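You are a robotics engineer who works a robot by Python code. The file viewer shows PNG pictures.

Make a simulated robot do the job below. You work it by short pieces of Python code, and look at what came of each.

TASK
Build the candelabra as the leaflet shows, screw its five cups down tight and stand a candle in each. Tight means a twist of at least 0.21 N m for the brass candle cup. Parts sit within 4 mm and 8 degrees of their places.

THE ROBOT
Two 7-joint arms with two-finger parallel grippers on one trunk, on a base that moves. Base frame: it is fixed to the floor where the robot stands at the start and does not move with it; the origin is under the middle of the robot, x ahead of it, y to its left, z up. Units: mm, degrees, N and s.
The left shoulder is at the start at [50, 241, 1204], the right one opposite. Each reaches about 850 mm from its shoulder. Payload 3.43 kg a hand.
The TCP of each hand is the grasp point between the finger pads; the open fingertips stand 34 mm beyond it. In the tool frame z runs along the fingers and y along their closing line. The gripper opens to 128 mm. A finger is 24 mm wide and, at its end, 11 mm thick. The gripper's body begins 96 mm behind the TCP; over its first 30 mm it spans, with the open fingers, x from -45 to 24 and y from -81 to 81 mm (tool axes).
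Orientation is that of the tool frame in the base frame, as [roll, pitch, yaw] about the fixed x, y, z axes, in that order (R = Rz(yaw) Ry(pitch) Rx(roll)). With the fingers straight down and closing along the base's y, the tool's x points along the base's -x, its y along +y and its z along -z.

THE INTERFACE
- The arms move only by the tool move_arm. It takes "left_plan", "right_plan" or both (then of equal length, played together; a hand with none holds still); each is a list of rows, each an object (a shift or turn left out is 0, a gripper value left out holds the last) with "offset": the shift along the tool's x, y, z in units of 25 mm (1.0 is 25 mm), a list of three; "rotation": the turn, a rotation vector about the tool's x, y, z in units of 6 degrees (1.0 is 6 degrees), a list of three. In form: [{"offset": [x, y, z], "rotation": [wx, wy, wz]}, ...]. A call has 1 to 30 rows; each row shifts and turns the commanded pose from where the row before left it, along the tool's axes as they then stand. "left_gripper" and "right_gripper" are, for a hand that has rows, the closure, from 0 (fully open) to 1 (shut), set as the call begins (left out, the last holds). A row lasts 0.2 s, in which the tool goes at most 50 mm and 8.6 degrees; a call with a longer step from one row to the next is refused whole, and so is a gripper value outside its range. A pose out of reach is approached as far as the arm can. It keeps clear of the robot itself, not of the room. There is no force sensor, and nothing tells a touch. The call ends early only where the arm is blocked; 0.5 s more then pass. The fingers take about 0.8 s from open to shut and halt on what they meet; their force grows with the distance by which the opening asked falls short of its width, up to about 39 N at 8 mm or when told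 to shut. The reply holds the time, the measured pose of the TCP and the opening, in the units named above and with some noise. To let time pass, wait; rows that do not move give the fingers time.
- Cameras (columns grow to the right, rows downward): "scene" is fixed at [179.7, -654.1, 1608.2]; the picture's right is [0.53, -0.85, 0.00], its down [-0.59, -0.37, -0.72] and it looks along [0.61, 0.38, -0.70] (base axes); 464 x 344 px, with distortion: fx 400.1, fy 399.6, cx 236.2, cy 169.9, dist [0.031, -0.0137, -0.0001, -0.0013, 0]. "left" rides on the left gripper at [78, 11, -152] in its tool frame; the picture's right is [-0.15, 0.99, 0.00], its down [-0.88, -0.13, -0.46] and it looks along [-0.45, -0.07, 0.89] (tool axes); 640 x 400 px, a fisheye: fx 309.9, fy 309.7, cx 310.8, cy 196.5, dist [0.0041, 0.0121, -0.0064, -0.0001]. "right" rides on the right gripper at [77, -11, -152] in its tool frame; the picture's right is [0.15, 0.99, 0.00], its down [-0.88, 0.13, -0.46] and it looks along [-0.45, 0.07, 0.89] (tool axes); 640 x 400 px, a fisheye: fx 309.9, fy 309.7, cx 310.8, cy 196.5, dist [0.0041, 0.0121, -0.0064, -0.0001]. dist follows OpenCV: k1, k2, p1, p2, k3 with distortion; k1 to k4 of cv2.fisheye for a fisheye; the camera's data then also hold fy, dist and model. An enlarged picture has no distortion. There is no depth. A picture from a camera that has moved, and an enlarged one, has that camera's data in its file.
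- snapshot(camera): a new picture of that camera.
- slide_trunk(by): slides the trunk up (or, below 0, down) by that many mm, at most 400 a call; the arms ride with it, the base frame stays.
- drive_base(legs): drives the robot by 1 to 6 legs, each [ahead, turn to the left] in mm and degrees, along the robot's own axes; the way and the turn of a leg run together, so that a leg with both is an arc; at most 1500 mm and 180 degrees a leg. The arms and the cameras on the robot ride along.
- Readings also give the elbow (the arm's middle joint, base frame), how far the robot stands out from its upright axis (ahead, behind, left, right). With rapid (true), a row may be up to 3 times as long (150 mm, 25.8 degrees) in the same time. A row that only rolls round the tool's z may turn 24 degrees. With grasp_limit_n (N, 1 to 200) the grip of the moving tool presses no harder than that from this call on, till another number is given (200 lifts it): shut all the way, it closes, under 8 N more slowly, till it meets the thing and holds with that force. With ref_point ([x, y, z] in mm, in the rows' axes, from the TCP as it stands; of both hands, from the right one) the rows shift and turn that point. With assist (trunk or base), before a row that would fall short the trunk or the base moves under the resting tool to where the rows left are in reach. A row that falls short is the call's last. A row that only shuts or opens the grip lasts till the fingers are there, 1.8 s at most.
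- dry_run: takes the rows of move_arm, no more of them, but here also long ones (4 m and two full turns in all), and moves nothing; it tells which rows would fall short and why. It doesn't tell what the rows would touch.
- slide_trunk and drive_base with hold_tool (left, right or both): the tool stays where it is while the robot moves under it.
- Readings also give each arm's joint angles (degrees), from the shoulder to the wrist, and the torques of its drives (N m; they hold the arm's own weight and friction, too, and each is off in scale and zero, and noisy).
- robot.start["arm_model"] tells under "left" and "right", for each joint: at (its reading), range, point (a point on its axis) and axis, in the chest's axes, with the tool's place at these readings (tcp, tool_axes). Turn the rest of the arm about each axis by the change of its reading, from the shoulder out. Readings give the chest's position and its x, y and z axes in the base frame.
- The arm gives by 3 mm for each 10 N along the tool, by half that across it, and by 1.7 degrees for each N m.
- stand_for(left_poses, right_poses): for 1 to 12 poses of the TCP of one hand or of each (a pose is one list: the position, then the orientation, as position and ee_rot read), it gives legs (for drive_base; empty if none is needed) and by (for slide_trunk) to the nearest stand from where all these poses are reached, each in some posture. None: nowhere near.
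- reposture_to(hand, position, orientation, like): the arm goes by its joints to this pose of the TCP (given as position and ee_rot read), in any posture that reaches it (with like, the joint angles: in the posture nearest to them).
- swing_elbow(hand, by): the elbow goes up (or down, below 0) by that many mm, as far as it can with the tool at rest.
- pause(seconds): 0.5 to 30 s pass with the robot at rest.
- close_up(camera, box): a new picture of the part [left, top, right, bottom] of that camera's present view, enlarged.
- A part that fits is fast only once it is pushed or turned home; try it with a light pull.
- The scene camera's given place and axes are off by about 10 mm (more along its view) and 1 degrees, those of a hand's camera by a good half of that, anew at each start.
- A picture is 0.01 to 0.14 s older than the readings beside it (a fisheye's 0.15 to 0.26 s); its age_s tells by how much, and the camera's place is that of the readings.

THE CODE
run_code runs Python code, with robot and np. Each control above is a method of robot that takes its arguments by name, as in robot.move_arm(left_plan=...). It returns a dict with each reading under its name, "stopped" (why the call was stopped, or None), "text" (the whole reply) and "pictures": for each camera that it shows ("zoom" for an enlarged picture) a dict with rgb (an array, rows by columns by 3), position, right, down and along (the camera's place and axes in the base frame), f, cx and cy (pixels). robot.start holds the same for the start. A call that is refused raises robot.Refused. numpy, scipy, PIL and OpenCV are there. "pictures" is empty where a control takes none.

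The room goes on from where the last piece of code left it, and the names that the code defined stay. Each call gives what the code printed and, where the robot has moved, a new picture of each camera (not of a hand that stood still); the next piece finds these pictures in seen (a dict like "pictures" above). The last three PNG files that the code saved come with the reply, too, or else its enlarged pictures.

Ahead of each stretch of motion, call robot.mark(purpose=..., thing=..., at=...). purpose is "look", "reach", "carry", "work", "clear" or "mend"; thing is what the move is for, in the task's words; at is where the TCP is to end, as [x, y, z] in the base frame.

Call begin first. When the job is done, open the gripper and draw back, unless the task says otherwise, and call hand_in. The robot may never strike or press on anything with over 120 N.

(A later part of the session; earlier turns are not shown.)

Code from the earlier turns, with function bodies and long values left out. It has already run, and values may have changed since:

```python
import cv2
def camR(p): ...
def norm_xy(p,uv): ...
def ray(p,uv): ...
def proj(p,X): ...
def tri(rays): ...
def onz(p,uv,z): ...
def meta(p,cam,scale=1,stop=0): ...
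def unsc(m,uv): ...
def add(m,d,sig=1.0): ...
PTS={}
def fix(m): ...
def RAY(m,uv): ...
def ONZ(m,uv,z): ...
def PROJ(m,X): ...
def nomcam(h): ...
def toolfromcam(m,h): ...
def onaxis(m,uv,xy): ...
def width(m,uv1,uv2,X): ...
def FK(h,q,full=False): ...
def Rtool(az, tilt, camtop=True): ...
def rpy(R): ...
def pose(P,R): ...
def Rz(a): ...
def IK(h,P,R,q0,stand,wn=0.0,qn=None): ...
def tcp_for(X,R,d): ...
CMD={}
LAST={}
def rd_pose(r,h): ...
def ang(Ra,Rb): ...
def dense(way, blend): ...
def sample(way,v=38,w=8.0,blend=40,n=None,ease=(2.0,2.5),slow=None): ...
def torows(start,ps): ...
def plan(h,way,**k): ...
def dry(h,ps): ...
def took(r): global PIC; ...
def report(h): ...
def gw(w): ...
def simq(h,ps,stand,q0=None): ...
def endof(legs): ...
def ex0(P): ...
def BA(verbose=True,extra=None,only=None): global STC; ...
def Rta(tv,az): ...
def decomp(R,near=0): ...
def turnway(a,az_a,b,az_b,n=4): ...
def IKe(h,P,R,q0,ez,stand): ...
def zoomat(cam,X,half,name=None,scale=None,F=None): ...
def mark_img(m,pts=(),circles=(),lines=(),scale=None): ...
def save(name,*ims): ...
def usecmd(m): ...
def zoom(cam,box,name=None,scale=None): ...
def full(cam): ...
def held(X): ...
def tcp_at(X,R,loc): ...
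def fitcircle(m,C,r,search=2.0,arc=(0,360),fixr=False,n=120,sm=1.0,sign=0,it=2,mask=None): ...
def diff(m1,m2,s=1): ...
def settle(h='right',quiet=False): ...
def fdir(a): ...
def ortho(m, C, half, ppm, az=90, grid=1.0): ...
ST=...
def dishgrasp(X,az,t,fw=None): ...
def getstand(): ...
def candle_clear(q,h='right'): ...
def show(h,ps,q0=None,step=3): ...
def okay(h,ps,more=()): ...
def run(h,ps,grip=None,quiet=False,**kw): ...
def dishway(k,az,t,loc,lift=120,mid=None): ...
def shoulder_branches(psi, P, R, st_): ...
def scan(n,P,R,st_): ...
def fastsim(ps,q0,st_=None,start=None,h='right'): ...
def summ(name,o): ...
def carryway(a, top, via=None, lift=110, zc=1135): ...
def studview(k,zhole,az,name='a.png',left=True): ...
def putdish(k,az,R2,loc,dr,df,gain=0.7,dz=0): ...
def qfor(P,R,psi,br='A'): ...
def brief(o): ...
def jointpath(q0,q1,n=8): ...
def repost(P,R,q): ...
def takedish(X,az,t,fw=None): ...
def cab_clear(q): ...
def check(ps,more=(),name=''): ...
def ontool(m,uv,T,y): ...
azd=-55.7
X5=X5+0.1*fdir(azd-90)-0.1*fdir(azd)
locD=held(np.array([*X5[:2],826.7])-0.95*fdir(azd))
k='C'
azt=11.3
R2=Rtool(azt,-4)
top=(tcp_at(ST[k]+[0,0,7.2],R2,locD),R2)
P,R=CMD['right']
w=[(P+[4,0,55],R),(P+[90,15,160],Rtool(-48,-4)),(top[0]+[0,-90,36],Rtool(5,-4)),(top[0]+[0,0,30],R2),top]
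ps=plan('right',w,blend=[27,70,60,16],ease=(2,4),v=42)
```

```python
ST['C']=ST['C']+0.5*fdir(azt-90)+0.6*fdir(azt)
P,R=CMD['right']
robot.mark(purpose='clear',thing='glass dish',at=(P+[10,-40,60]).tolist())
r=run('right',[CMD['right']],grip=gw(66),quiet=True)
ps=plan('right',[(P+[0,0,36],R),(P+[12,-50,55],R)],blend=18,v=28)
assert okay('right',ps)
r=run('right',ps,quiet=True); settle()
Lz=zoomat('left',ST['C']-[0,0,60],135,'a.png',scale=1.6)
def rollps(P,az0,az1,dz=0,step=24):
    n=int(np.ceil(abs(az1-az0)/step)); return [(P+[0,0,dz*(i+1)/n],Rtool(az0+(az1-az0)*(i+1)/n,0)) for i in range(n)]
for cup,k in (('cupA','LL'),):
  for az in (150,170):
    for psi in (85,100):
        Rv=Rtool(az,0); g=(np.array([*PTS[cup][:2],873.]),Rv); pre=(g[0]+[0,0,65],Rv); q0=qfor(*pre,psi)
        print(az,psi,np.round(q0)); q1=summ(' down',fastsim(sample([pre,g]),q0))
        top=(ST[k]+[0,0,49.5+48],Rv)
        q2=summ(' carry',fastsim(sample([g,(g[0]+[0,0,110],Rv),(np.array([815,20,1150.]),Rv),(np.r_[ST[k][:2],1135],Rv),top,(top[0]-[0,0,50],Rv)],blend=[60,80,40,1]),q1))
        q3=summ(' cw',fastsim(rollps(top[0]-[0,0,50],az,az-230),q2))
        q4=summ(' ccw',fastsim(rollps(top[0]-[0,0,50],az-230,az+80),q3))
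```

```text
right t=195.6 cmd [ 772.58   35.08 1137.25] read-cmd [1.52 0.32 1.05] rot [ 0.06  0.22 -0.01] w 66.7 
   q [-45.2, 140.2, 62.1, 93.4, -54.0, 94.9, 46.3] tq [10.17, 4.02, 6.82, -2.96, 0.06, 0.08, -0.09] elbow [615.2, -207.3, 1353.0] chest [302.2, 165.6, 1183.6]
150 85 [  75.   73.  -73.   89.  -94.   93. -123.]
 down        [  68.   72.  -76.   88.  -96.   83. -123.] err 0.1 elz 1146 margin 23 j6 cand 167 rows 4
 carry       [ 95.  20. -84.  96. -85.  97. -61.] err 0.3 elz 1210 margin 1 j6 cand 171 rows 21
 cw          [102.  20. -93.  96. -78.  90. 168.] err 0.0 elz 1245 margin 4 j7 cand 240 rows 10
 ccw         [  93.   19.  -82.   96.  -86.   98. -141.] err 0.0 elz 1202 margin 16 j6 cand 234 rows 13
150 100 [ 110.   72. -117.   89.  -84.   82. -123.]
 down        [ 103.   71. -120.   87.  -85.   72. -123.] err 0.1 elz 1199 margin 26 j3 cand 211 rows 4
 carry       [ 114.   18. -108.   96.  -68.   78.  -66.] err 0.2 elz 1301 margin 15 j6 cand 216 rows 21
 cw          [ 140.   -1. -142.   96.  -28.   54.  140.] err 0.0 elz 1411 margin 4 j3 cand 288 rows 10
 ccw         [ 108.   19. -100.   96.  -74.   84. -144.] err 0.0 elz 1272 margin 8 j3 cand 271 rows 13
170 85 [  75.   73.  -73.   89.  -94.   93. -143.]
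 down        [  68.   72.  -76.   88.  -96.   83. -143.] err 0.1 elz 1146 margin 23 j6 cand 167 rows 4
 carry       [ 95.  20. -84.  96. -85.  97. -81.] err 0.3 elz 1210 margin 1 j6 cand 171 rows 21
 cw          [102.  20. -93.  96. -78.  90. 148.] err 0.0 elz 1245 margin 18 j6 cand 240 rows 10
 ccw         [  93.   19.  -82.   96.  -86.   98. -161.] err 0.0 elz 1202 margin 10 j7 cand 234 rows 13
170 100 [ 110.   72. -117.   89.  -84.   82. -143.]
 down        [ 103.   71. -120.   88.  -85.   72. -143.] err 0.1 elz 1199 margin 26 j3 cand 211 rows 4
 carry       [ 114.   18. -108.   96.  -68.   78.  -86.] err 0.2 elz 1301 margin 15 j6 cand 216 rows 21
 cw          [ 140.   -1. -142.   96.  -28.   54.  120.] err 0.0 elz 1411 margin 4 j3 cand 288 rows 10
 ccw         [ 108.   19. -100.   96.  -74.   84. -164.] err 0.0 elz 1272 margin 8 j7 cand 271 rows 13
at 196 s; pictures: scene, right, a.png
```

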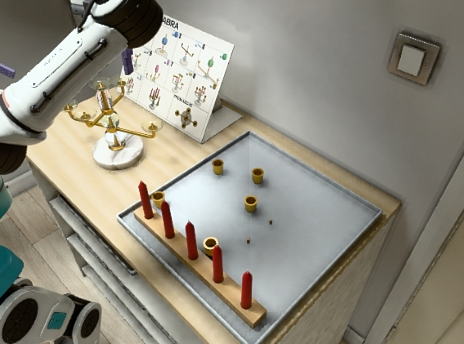

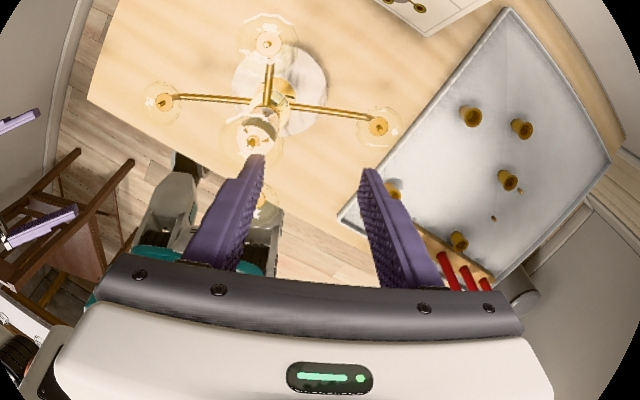

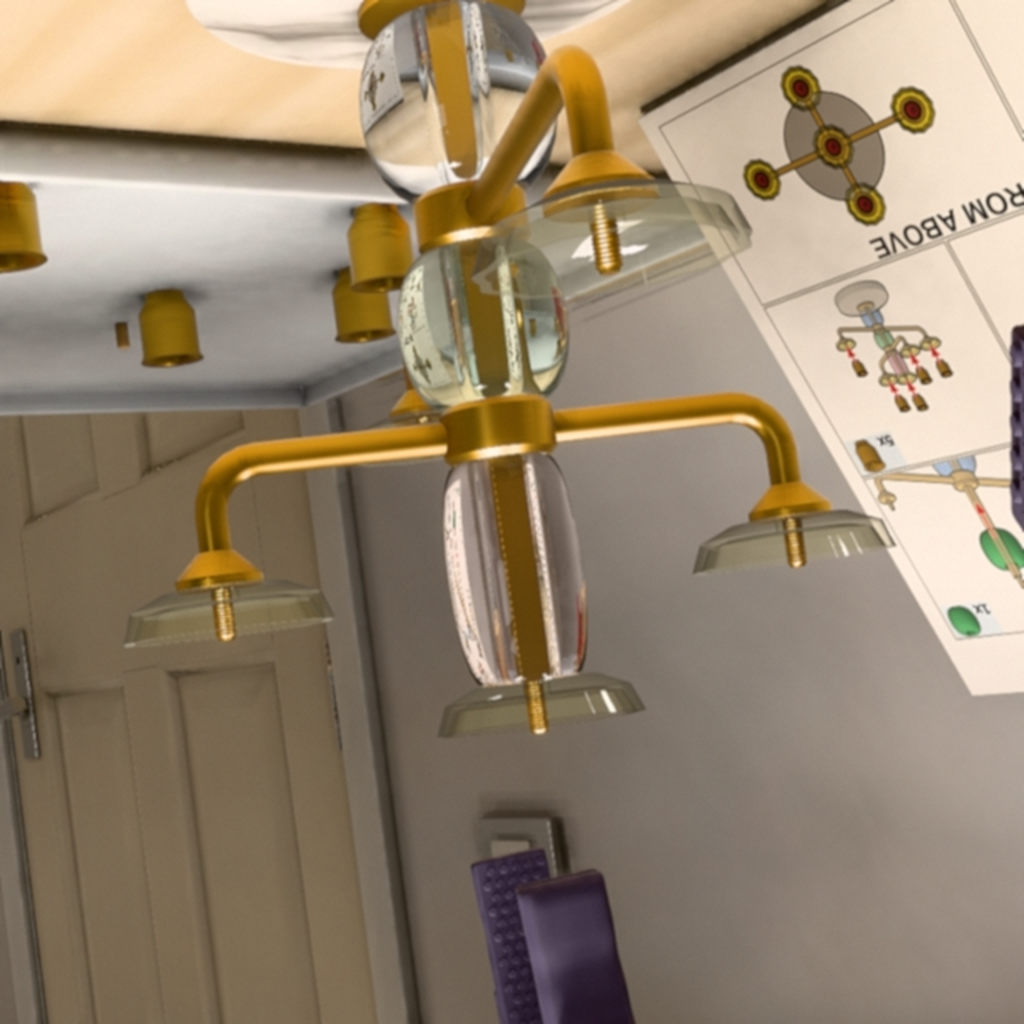

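```python
azc=170; Rv=Rtool(azc,0); Xc=PTS['cupA'].copy()+[0.3,-0.8,0]; pre=np.array([*Xc[:2],873+62.])
for psi in (80,88):
    q1=qfor(pre,Rv,psi); print(np.round(q1)); W=jointpath(LAST['right_joint angles'],q1,10)
```

```text
[  64.   72.  -59.   89.  -98.   96. -144.]
   [ 773.   35. 1105.] tilt 4 cand 298
   [ 806.  -65. 1126.] tilt 3 cand 303
   [ 813. -159. 1133.] tilt 7 cand 305
   [ 803. -238. 1120.] tilt 7 cand 304
   [ 788. -291. 1086.] tilt 6 cand 301
   [ 778. -316. 1038.] tilt 4 cand 285
   [ 779. -313.  988.] tilt 4 cand 244
   [ 790. -288.  944.] tilt 4 cand 206
   [ 811. -250.  914.] tilt 3 cand 178
code78:6: RuntimeWarning: invalid value encountered in arccos
  print('  ',np.round(P+R[:,2]*34),'tilt',int(np.degrees(np.arccos(-R[2,2]))),'cand',int(candle_clear(q))); out.append(P+R[:,2]*34)
Traceback (most recent call last):
  File "code96", line 4, in <module>
    q1=qfor(pre,Rv,psi); print(np.round(q1)); W=jointpath(LAST['right_joint angles'],q1,10)
                                                ~~~~~~~~~^^^^^^^^^^^^^^^^^^^^^^^^^^^^^^^^^^
  File "code78", line 6, in jointpath
    print('  ',np.round(P+R[:,2]*34),'tilt',int(np.degrees(np.arccos(-R[2,2]))),'cand',int(candle_clear(q))); out.append(P+R[:,2]*34)
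                                            ~~~^^^^^^^^^^^^^^^^^^^^^^^^^^^^^^^^
ValueError: cannot convert float NaN to integer
at 196 s; pictures: none, as the robot has not moved
```

```python
def jointpath(q0,q1,n=8,verbose=True):
    s=getstand(); out=[]
    for a in np.linspace(0,1,n):
        q=np.array(q0)+(np.array(q1)-q0)*a; P,R=FK('right',q); R=Rz(s[2])@R; P=Rz(s[2])@P+[s[0],s[1],s[3]]
        if verbose: print('  ',np.round(P+R[:,2]*34),'tilt',int(np.degrees(np.arccos(np.clip(-R[2,2],-1,1)))),'cand',int(candle_clear(q)),'cab',int(cab_clear(q)))
        out.append(P+R[:,2]*34)
    return np.array(out)
def cuprim(X,az,name='a.png',arc=(0,360)):
    m=zoomat('right',X,26,scale=1); ci=fitcircle(m,X,12.25,2.2,arc,it=3); print('inner',ci)
    save(name,mark_img(m,[ci[0]],[(ci[0],ci[1]),(ci[0],16.45)])); return ci,m
q1=qfor(pre,Rv,84)
robot.mark(purpose='reach',thing='brass candle cup',at=[Xc[0],Xc[1],873])
repost(pre,Rv,q1); settle()
ci,m=cuprim(Xc,azc)
```

```text
right t=200.4 cmd [ 838.78 -207.79  935.  ] read-cmd [ 1.52 -0.61 -0.4 ] rot [ 0.21  0.06 -0.1 ] w 66.7 
   q [66.3, 72.0, -62.8, 88.5, -97.0, 94.2, -143.8] tq [8.27, 5.67, 7.96, 0.96, 0.03, 0.04, -0.06] elbow [562.0, -321.4, 1153.5] chest [301.1, 164.2, 1188.1]
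inner (array([ 837.77, -207.77,  860.43]), 12.368411223422314, 0.029, 0.79)
at 200 s; pictures: scene, right, a.png
```

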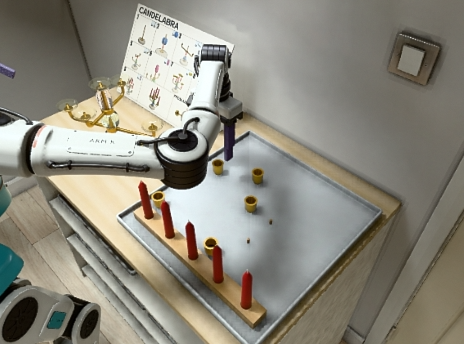

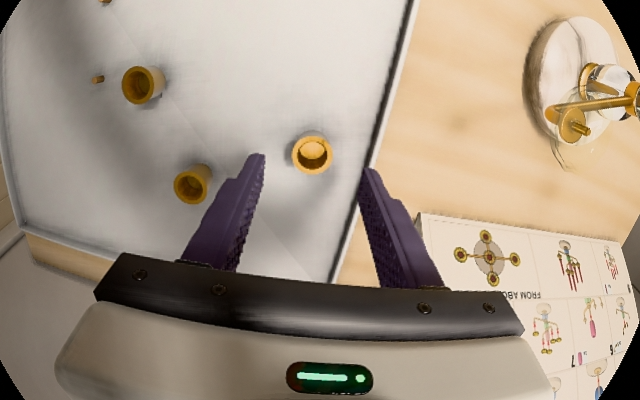

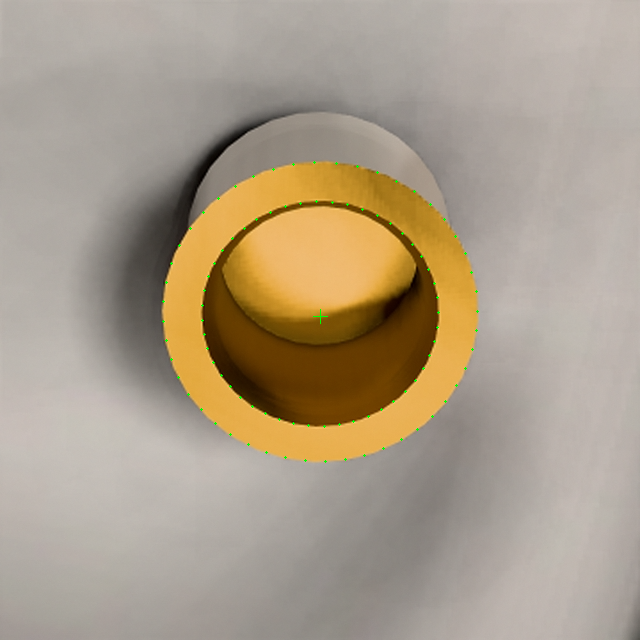

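```python
def rimloc(zrim=12.4,name='a.png'):
    # cup centre in the tool frame, from the bore's edge (rim plane zrim beyond the TCP)
    P,R=CMD['right']; X=P+R@[0,0,zrim]; m=zoomat('right',X,24,scale=1); az=np.degrees(np.arctan2(R[1,0],R[0,0]))
    ci=fitcircle(m,X,12.35,1.8,((az+95,az+265),(az-85,az-30),(az+30,az+85)),it=3); co=fitcircle(m,ci[0],16.5,1.0,((az-40,az+40),(az+140,az+220)),it=2)
    if name: save(name,mark_img(m,[ci[0]],[ci[:2],co[:2]]))
    print('  bore',held(ci[0]),'r %.2f'%ci[1],ci[2:],' lip',held(co[0]),'r %.2f'%co[1],co[2:]); return held(ci[0]),ci[1],co[1]
Xc=ci[0]; Pg=np.array([*Xc[:2],873.])
ps=plan('right',[(Pg,Rv)],v=18); assert okay('right',ps)
run('right',ps,grip=gw(45),quiet=True)
run('right',[CMD['right']],grip=1,grasp_limit_n=15,quiet=True); settle()
locC=rimloc()
```

```text
right t=203.7 cmd [ 837.77 -207.77  873.  ] read-cmd [-0.07 -1.23  0.9 ] rot [-0.1   0.02 -0.1 ] w 30.5 
   q [60.0, 70.9, -65.3, 86.9, -99.2, 85.7, -144.0] tq [8.79, 6.26, 7.74, 0.96, 0.03, 0.07, -0.09] elbow [560.4, -321.9, 1136.3] chest [301.1, 164.2, 1188.1]
  bore [ 0.65 -0.08 12.4 ] r 12.35 (0.017, 0.9)  lip [ 0.67 -0.09 12.4 ] r 16.45 (0.02, 1.0)
at 204 s; pictures: scene, right, a.png
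```

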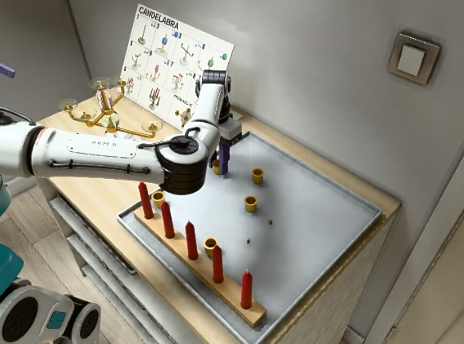

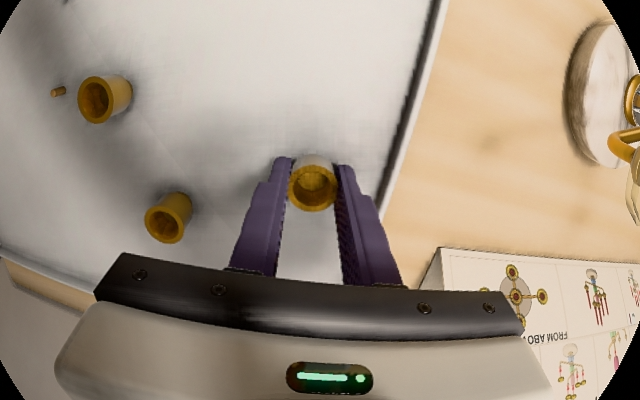

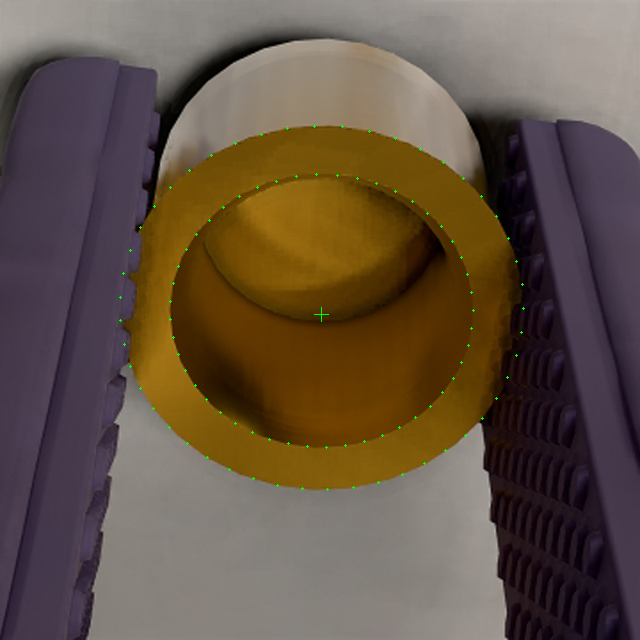

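```python
locF=np.array([0.45,-0.08,50.0])   # centre of the cup's foot in the tool frame
k='LL'; P,R=CMD['right']; top=tcp_at(ST[k]+[0,0,55],Rv,locF)
ps=plan('right',[(P+[0,0,115],Rv),(np.array([815,10,1165.]),Rv),(np.r_[top[:2]+[6,-10],1155],Rv),(top,Rv)],blend=[70,80,60],ease=(2,3),v=42)
for P_,R_t in ps[::2]: print(np.round(P_+R_t@locF))
def studmeas(k,az,name='a.png'):
    X=ST[k]; m=zoomat('right',X-[0,0,6],18,scale=1); save(name,ortho(m,X,6,40,az),ortho(m,X-[0,0,15],15,16,az,grid=2)); return m
if check(ps,[(top-[0,0,65],Rv)]):
    robot.mark(purpose='carry',thing='brass candle cup',at=(top-[0,0,58]).tolist())
    r=run('right',ps,quiet=True); settle(); studmeas(k,azc)
    Lz=zoomat('left',ST[k]+[0,0,35],55,scale=1.3); save('b.png',mark_img(Lz,[ST[k],ST[k]+[0,0,55]]))
```

```text
[ 837. -208.  836.]
[ 837. -205.  907.]
[ 833. -164.  973.]
[ 826. -104. 1022.]
[ 820.  -43. 1072.]
[ 806.   26. 1105.]
[ 780.  100. 1110.]
[ 752.  173. 1104.]
[ 737.  210. 1049.]
[ 735.  213. 1019.]
             [ 95.  20. -87.  96. -84.  94. -82.] err 0.2 elz 1216 margin 1 j6 cand 161 rows 20
   candelabra clearance 172
right t=208.4 cmd [ 735.09  213.33 1069.4 ] read-cmd [ 1.41 -0.43  1.7 ] rot [-0.1   0.02 -0.1 ] w 30.5 
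   q [112.4, 18.7, -96.9, 92.7, -68.7, 89.7, -85.6] tq [12.7, 2.18, 7.86, -2.12, 0.05, 0.08, -0.07] elbow [687.2, -83.4, 1298.1] chest [301.1, 164.3, 1188.3]
at 208 s; pictures: scene, right, a.png, b.png
```

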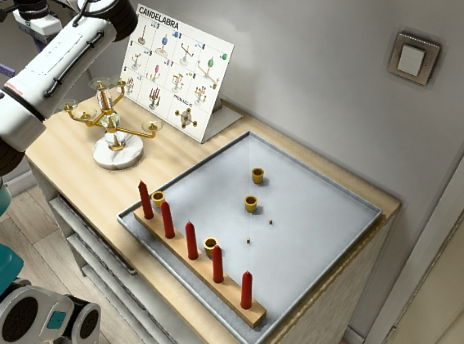

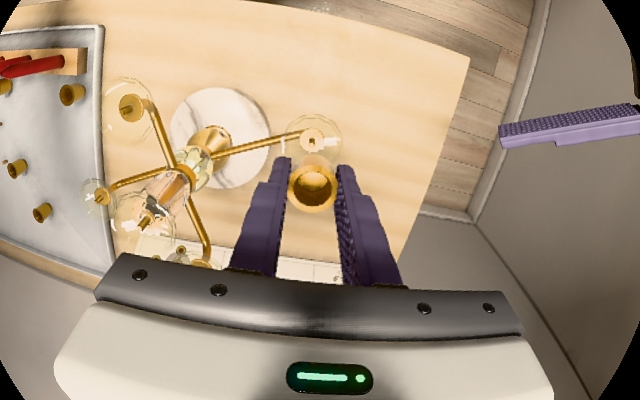

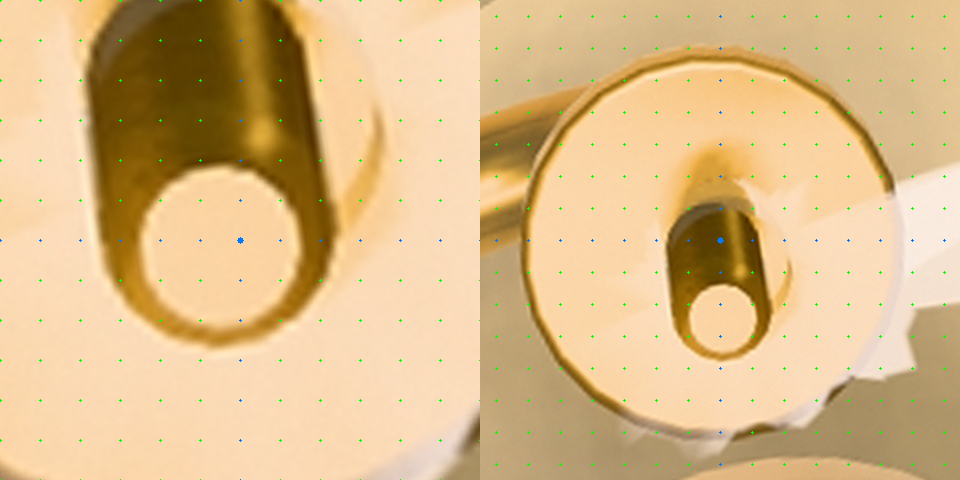

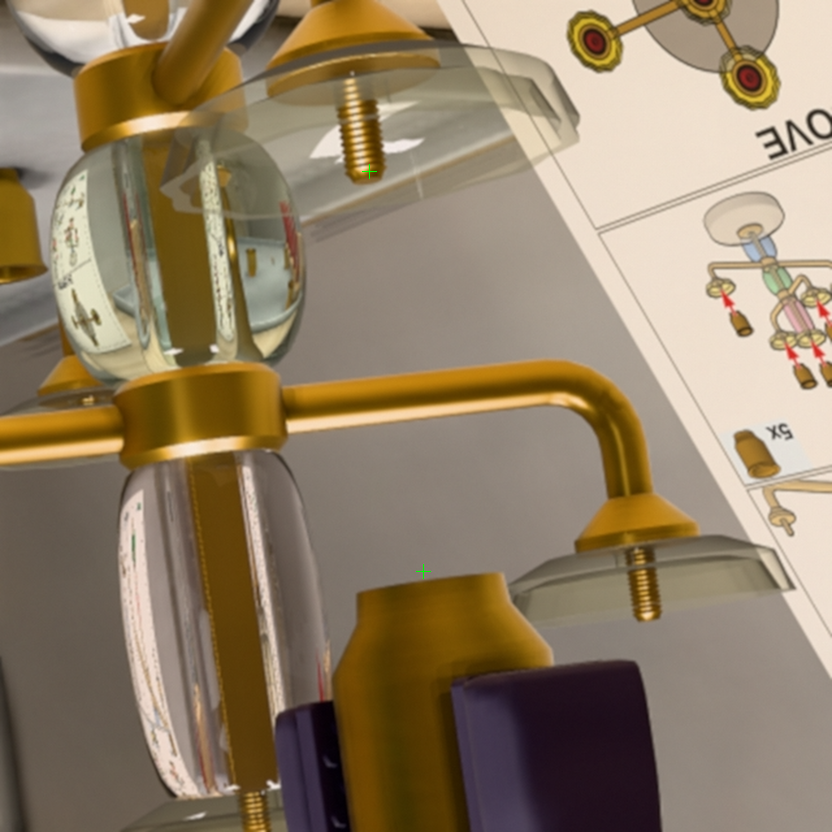

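```python
XT=ST[k]-0.45*fdir(80)-0.3*fdir(28)
ps=plan('right',[(tcp_at(XT+[0,0,2.5],Rv,locF),Rv)],v=16,ease=(1.5,3))
r=run('right',ps,quiet=True); settle()
Lz=zoomat('left',ST[k]+[0,0,8],28,scale=1.5); save('b.png',mark_img(Lz,[XT,XT+[0,0,2.5]]))
Sz=zoomat('scene',ST[k]+[0,0,5],45,'c.png',scale=1.8)
```

```text
right t=210.4 cmd [ 734.75  212.74 1016.9 ] read-cmd [ 0.65 -0.74 -0.4 ] rot [-0.1   0.02 -0.1 ] w 30.5 
   q [108.8, 19.0, -100.9, 95.8, -72.6, 83.9, -84.1] tq [12.72, 1.09, 8.0, -1.77, 0.04, 0.08, -0.08] elbow [695.5, -85.4, 1281.3] chest [301.1, 165.4, 1186.3]
at 210 s; pictures: scene, right, b.png, c.png
```

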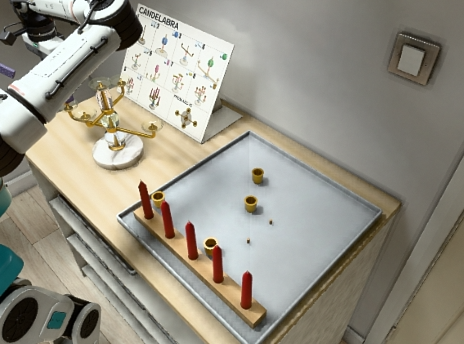

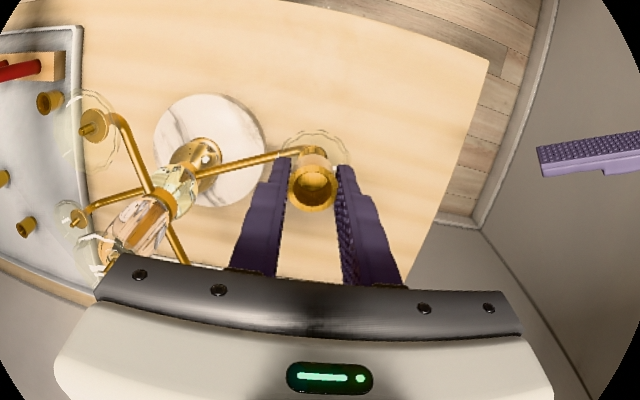

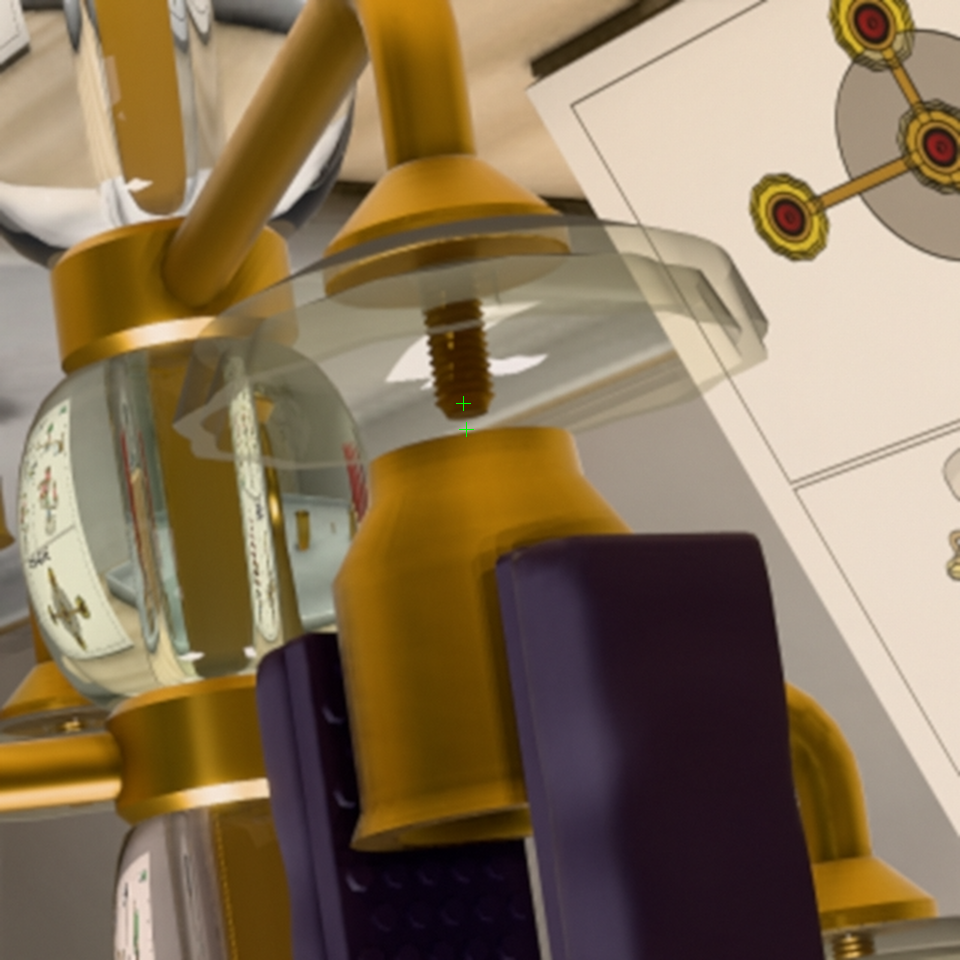

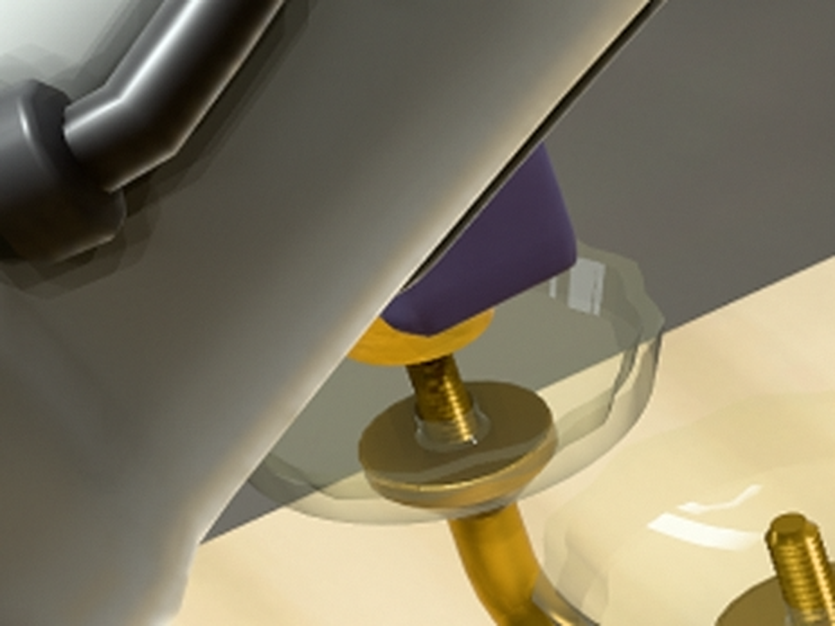

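```python
def wrench(tq0):
    s=getstand(); q=LAST['right_joint angles']; a,b,pts,ax=FK('right',q,True); J=np.vstack([np.cross(ax,a-pts).T/1000,ax.T])
    d=np.array(LAST['right_joint torques'])-tq0; w=1/np.array([.35,.35,.2,.2,.06,.06,.03])
    F=np.linalg.lstsq((J[:3].T*w[:,None]),-d*w,rcond=None)[0]; return Rz(s[2])@F
tq0=np.array(LAST['right_joint torques'])
XT=XT-0.2*fdir(28)
r=run('right',[(tcp_at(XT+[0,0,z],Rv,locF),Rv) for z in (1,-1,-2.8,-4)],quiet=True); settle(); print('force on tool',wrench(tq0))
Lz2=zoomat('left',ST[k]+[0,0,8],28,scale=1.5); save('b.png',mark_img(Lz2,[XT,XT+[0,0,-4]])); rimloc(13,name=None)
```

```text
right t=212.0 cmd [ 734.57  212.65 1010.4 ] read-cmd [ 1.13 -2.15 -0.8 ] rot [-0.1   0.02 -0.1 ] w 30.5 
   q [108.0, 19.0, -101.3, 96.1, -73.4, 83.3, -83.9] tq [12.71, 1.85, 7.98, -1.71, 0.05, 0.06, -0.08] elbow [694.8, -83.6, 1276.7] chest [301.1, 165.3, 1186.3]
force on tool [-0.03  0.03 -0.03]
  bore [ 0.35 -0.04 13.  ] r 12.40 (0.018, 0.97)  lip [ 0.35 -0.05 13.  ] r 16.51 (0.021, 1.0)
at 212 s; pictures: scene, right, b.png
```

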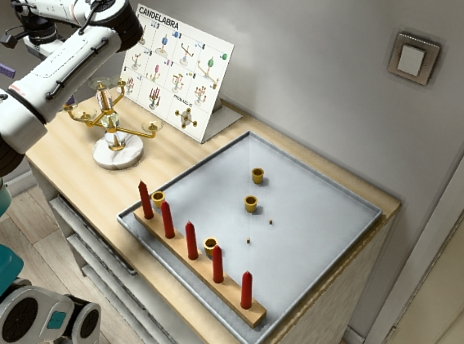

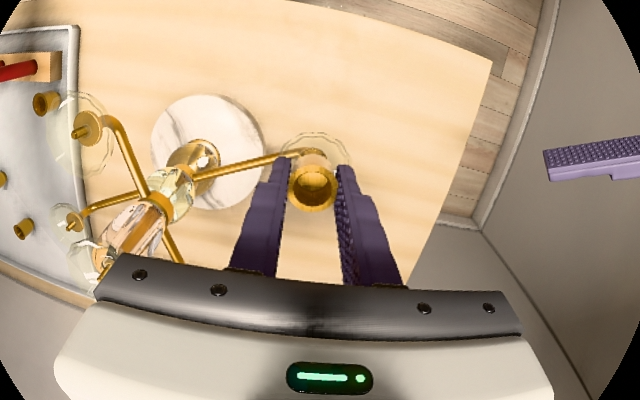

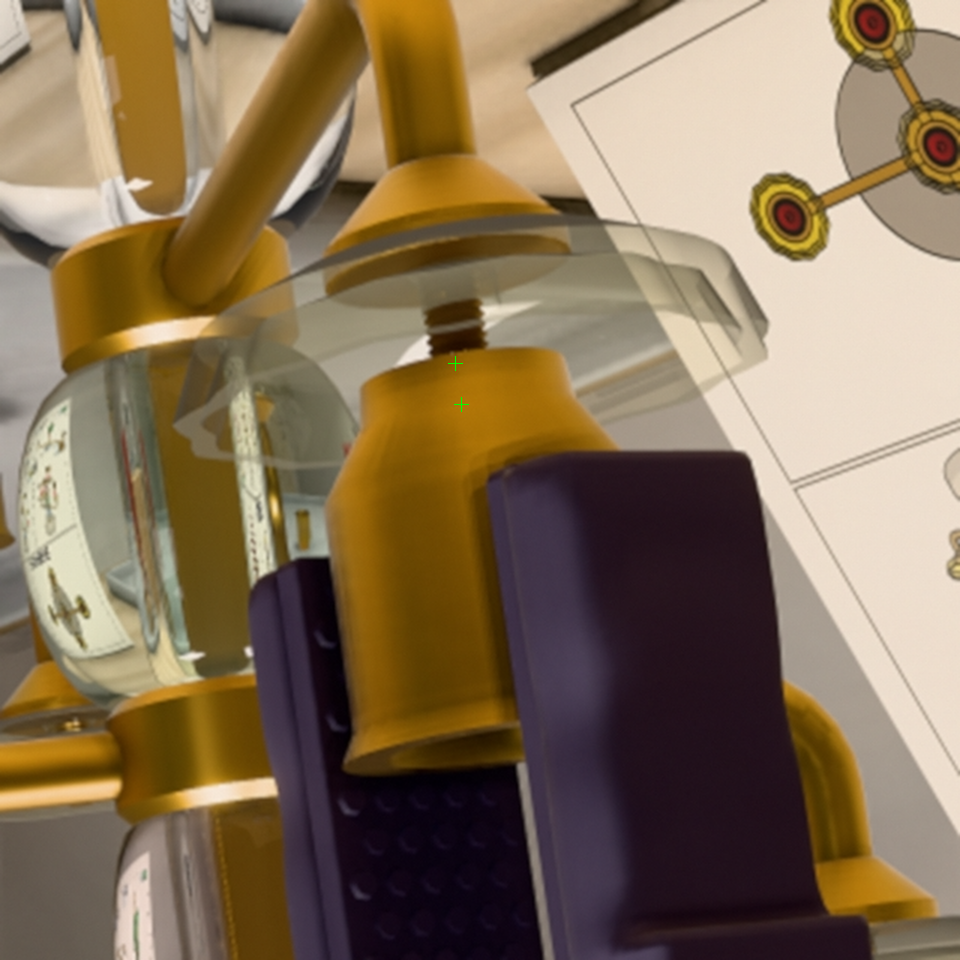

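```python
r=run('right',[(tcp_at(XT+[0,0,z],Rv,locF),Rv) for z in (-5.5,-7,-8)],quiet=True); settle(); print('force on tool',wrench(tq0))
Lz3=zoomat('left',ST[k]+[0,0,8],28,scale=1.5); save('b.png',mark_img(Lz3,[XT,XT+[0,0,-8],XT+[0,0,-12]])); rimloc(13,name=None)
```

```text
right t=213.5 cmd [ 734.57  212.65 1006.4 ] read-cmd [ 1.53 -0.75  0.2 ] rot [-0.16  0.23 -0.1 ] w 30.5 
   q [107.8, 18.8, -101.5, 96.0, -73.6, 83.1, -83.8] tq [12.06, 1.79, 7.57, -1.44, 0.11, -0.08, -0.08] elbow [697.7, -82.5, 1279.0] chest [301.1, 165.3, 1186.3]
force on tool [ 0.19 -0.53  1.77]
  bore [ 0.35 -0.04 13.  ] r 12.40 (0.017, 0.97)  lip [ 0.35 -0.06 13.  ] r 16.52 (0.017, 1.0)
at 214 s; pictures: scene, b.png
```

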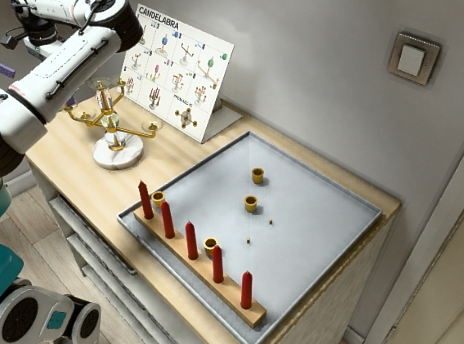

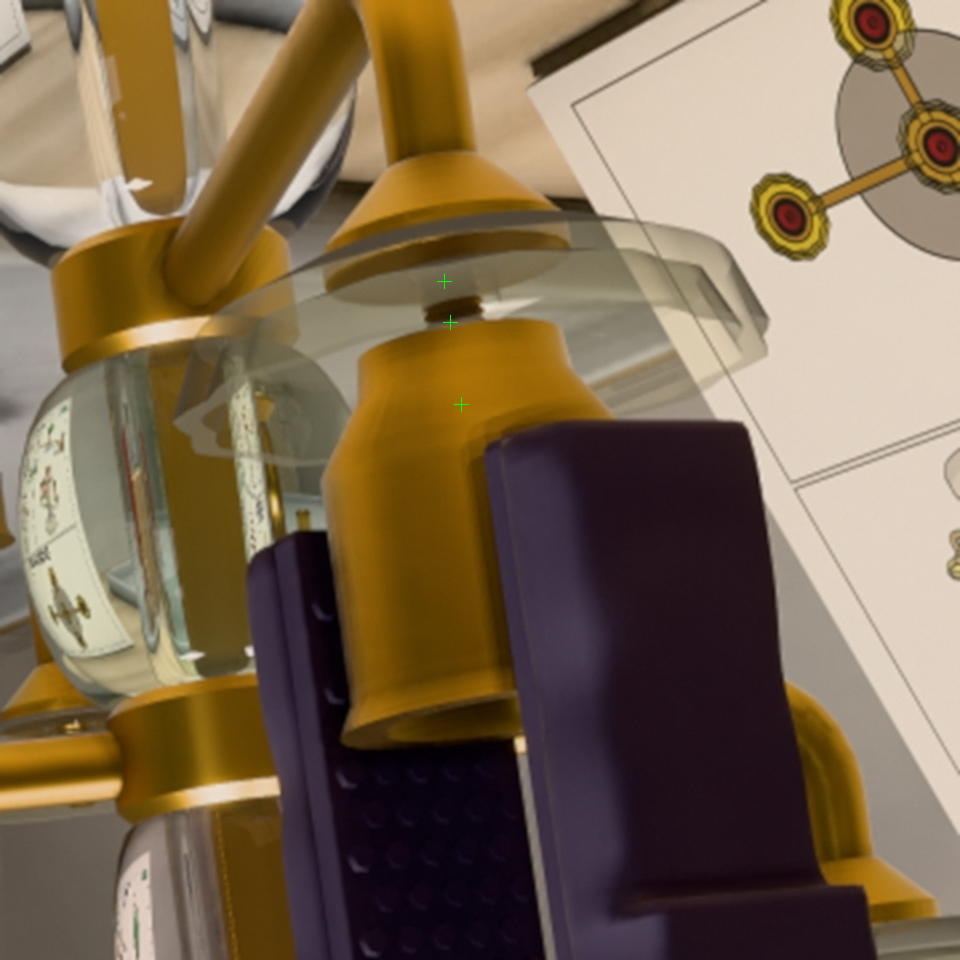

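```python
def curaz(near):
    R=CMD['right'][1]; a=np.degrees(np.arctan2(R[1,0],R[0,0])); return a+360*np.round((near-a)/360)
P,R=CMD['right']; P1=P+[0,0,-1.0]
ps=[(P1,Rtool(162,0))]+rollps(P1,162,-70)
assert okay('right',ps)
robot.mark(purpose='work',thing='brass candle cup',at=(P-[0,0,5]).tolist())
r=run('right',ps,quiet=True); print([l for l in r['text'].split('\n') if 'allow' in l]); settle(); print('force on tool',wrench(tq0))
Lz4=zoomat('left',ST[k]+[0,0,8],28,scale=1.5); save('b.png',mark_img(Lz4,[XT,XT+[0,0,-8],XT+[0,0,-12]])); rimloc(13,name=None)
```

```text
["right joints allow a turn about the tool's z of: [40.0, -330.0]"]
right t=216.8 cmd [ 734.57  212.65 1005.4 ] read-cmd [-0.17  0.25  0.9 ] rot [-0.06 -0.13 -0.1 ] w 30.5 
   q [130.8, 7.7, -130.8, 96.6, -46.9, 60.1, 143.2] tq [11.04, 3.3, 5.14, -3.23, -0.05, 0.27, -0.1] elbow [641.9, -35.2, 1380.7] chest [301.5, 165.0, 1187.7]
force on tool [-2.05  1.6   3.01]
  bore [ 0.09 -0.   13.  ] r 12.39 (0.025, 0.83)  lip [ 0.14 -0.04 13.  ] r 16.53 (0.025, 1.0)
at 217 s; pictures: scene, right, b.png
```

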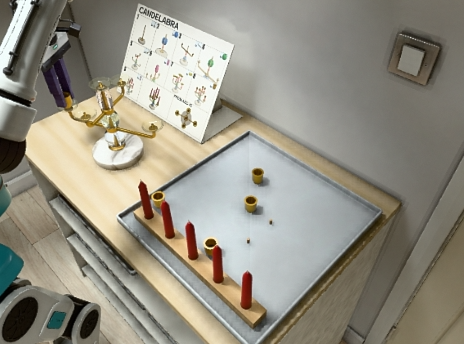

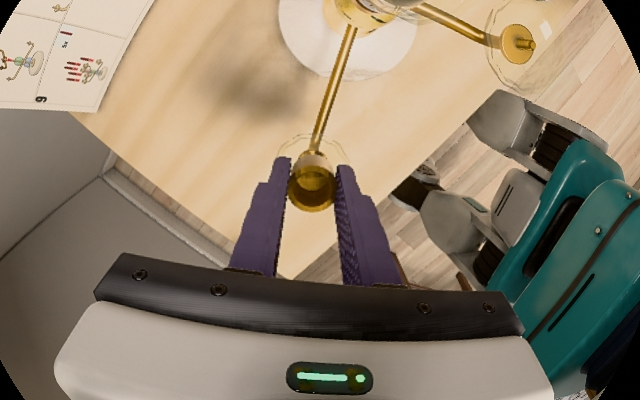

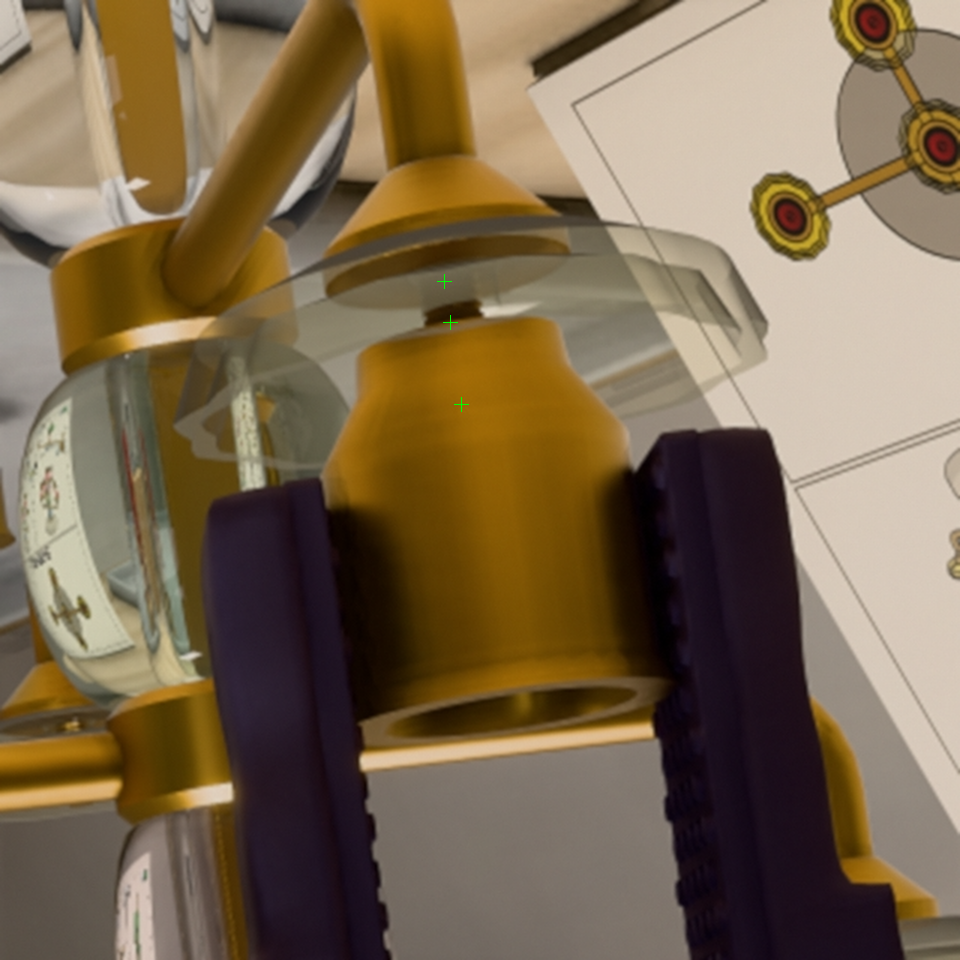

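```python
def side(k,cam='left',w=17,z0=-22,z1=10,ppm=12,X=None):
    X=ST[k] if X is None else X; m=zoomat(cam,X+[0,0,(z0+z1)/2],max(w,(z1-z0)/2)*1.35,scale=1)
    d=X-fix(m)['position']; a=np.degrees(np.arctan2(d[1],d[0])); rt=fdir(a-90)
    gx=(np.arange(int(2*w*ppm))+.5)/ppm-w; gz=z1-(np.arange(int((z1-z0)*ppm))+.5)/ppm
    G=X+gx[None,:,None]*rt+gz[:,None,None]*np.array([0,0,1.]); U=PROJ(m,G.reshape(-1,3)).reshape(len(gz),len(gx),2).astype(np.float32)
    im=cv2.remap(m['rgb'],U[...,0],U[...,1],cv2.INTER_CUBIC)
    for z in range(int(z0),int(z1)+1):
        y=int((z1-z)*ppm); cv2.line(im,(0,y),(14 if z%5==0 else 6,y),(0,255,0),1); cv2.line(im,(im.shape[1]-(14 if z%5==0 else 6),y),(im.shape[1],y),(0,255,0),1)
    return im
SV=[side(k)]
def regrip(az0,az1,dz,force,w=42):
    P,R=CMD['right']
    run('right',[CMD['right']],grip=gw(w),quiet=True)
    ps=rollps(P,az0,az1); assert okay('right',ps); run('right',ps,quiet=True)
AZ=-70
P,R=CMD['right']
run('right',[CMD['right']],grip=gw(42),quiet=True)
ps=rollps(P,-70,242); print(okay('right',ps))
run('right',ps,quiet=True); settle(); SV.append(side(k)); tqfree=np.array(LAST['right_joint torques'])
rimloc(13); save('b.png',*SV)
```

```text
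True
right t=221.0 cmd [ 734.57  212.65 1005.4 ] read-cmd [0.53 0.45 0.2 ] rot [ 0.14  0.04 -0.2 ] w 42.2 
   q [103.4, 19.9, -96.2, 96.5, -77.6, 86.9, -154.5] tq [12.7, 0.92, 7.81, -1.02, 0.02, 0.04, -0.03] elbow [701.2, -87.5, 1255.4] chest [301.4, 165.2, 1186.3]
  bore [-0.62  0.47 13.  ] r 12.34 (0.033, 0.97)  lip [-0.62  0.46 13.  ] r 16.40 (0.029, 1.0)
at 221 s; pictures: scene, right, a.png, b.png
```

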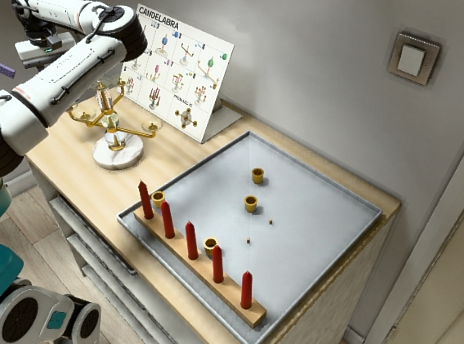

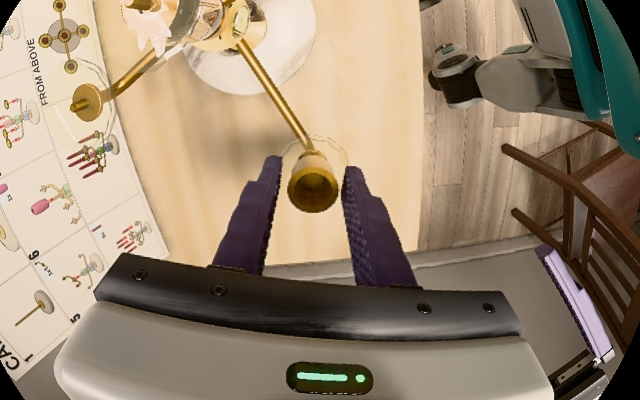

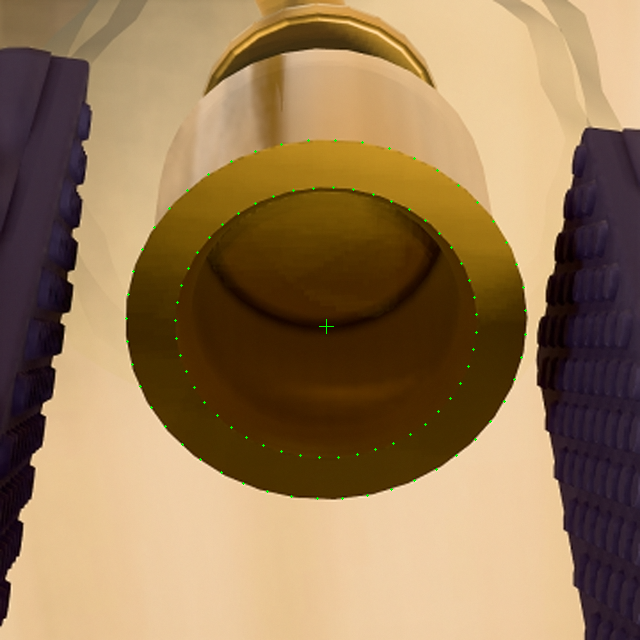

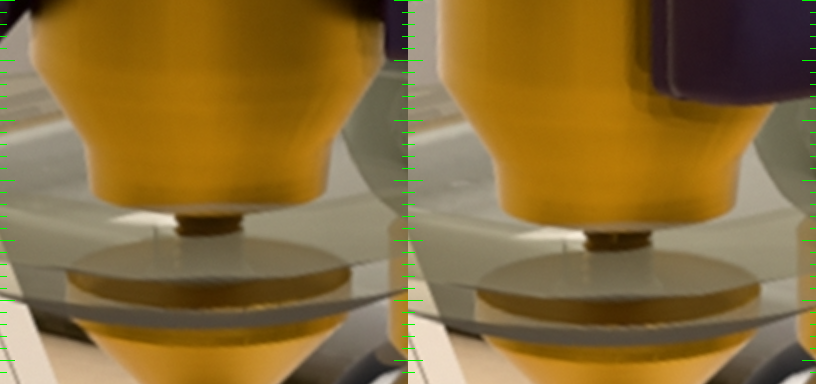

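```python
def stroke(az0,az1,shift,force=15,dzpre=0.0):
    P,R=CMD['right']; P1=P+np.array(shift,float)
    run('right',[(P1,R)],quiet=True,grip=1,grasp_limit_n=force) if False else None
    run('right',[(P1,R),(P1,R),(P1,R),(P1,R),(P1,R)],grip=1,grasp_limit_n=force,quiet=True)
    w=LAST['right_width']; assert w<33,w
    P2=P1+[0,0,dzpre]; ps=[(P2,Rtool(az0-8,0))]+rollps(P2,az0-8,az1); assert okay('right',ps)
    run('right',ps,quiet=True); settle(); return w
R=CMD['right'][1]; sh=R@[-0.9,0.4,0]+[0,0,-0.6]
print(stroke(242,-78,sh,15,-1.2))
SV.append(side(k)); rimloc(13,name=None); save('b.png',*SV[-3:])
```

```text
right t=226.4 cmd [ 734.64  213.63 1003.6 ] read-cmd [-0.54  0.67  0.  ] rot [0.08 0.12 0.1 ] w 30.1 
   q [130.2, 7.7, -130.6, 96.3, -47.2, 59.9, 151.2] tq [11.13, 3.17, 5.31, -3.4, -0.04, 0.16, -0.13] elbow [643.1, -38.0, 1378.2] chest [302.3, 165.7, 1189.8]
30.2
  bore [ 0.14 -0.01 13.  ] r 12.42 (0.025, 0.91)  lip [ 0.15 -0.02 13.  ] r 16.50 (0.015, 0.98)
at 226 s; pictures: scene, right, b.png
```

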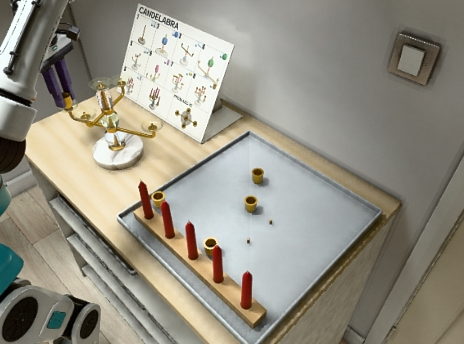

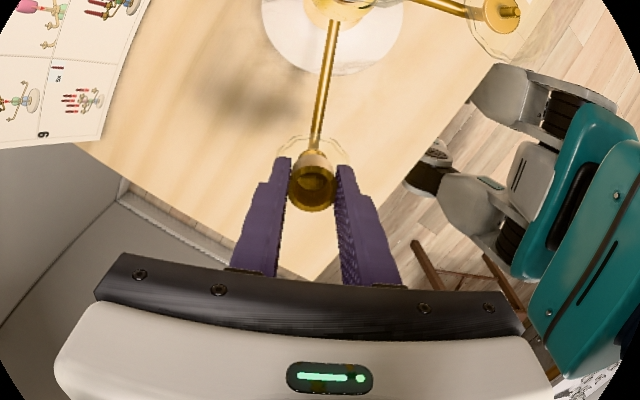

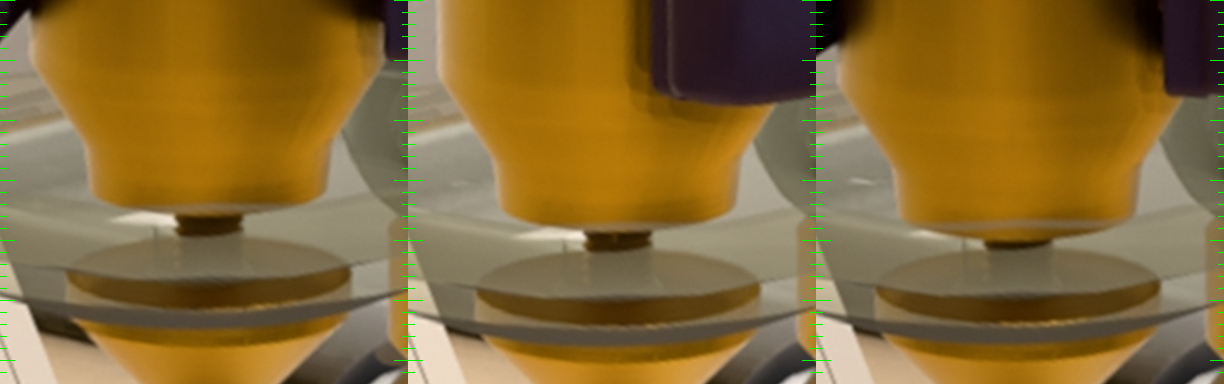

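```python
def back(az0,az1,w=42):
    P,R=CMD['right']; run('right',[CMD['right']],grip=gw(w),quiet=True)
    ps=rollps(P,az0,az1); assert okay('right',ps); run('right',ps,quiet=True)
def stroke(az0,az1,force=15,dzpre=-1.1,shift=None):
    P,R=CMD['right']
    if shift is not None: P=P+shift
    run('right',[(P,R)]+([(P,R)] if shift is not None else []),grip=1,grasp_limit_n=force,quiet=True)
    if LAST['right_width']>33: run('right',[(P,R)],quiet=True)
    assert LAST['right_width']<33
    P2=P+[0,0,dzpre]; ps=[(P2,Rtool(az0-8,0))]+rollps(P2,az0-8,az1); assert okay('right',ps)
    run('right',ps,quiet=True); t1=LAST['right_joint torques'][6]; settle(quiet=True)
    print('stroke: t',LAST['t'],'j7',LAST['right_joint angles'][6],'twist reading',t1,LAST['right_joint torques'][6],'w',LAST['right_width'],'z',LAST['right_position'][2],'cmd',CMD['right'][0])
back(-78,242); stroke(242,-78)
SV.append(side(k)); rimloc(13,name=None); save('b.png',*SV[-3:]); report('right')
```

```text
stroke: t 235.4 j7 152.1 twist reading -0.04 -0.12 w 30.4 z 1002.4 cmd [ 734.64  213.63 1002.5 ]
  bore [-0.84  0.06 13.  ] r 12.48 (0.035, 0.86)  lip [-0.85  0.06 13.  ] r 16.57 (0.015, 0.98)
right t=235.4 cmd [ 734.64  213.63 1002.5 ] read-cmd [ 0.06  0.97 -0.1 ] rot [ 0.02 -0.1  -0.1 ] w 30.4 
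   q [129.5, 8.2, -129.8, 96.4, -48.5, 60.5, 152.1] tq [11.14, 2.68, 5.75, -3.58, 0.01, 0.03, -0.12] elbow [645.8, -40.1, 1373.9] chest [302.2, 165.4, 1187.9]
at 235 s; pictures: scene, b.png
```

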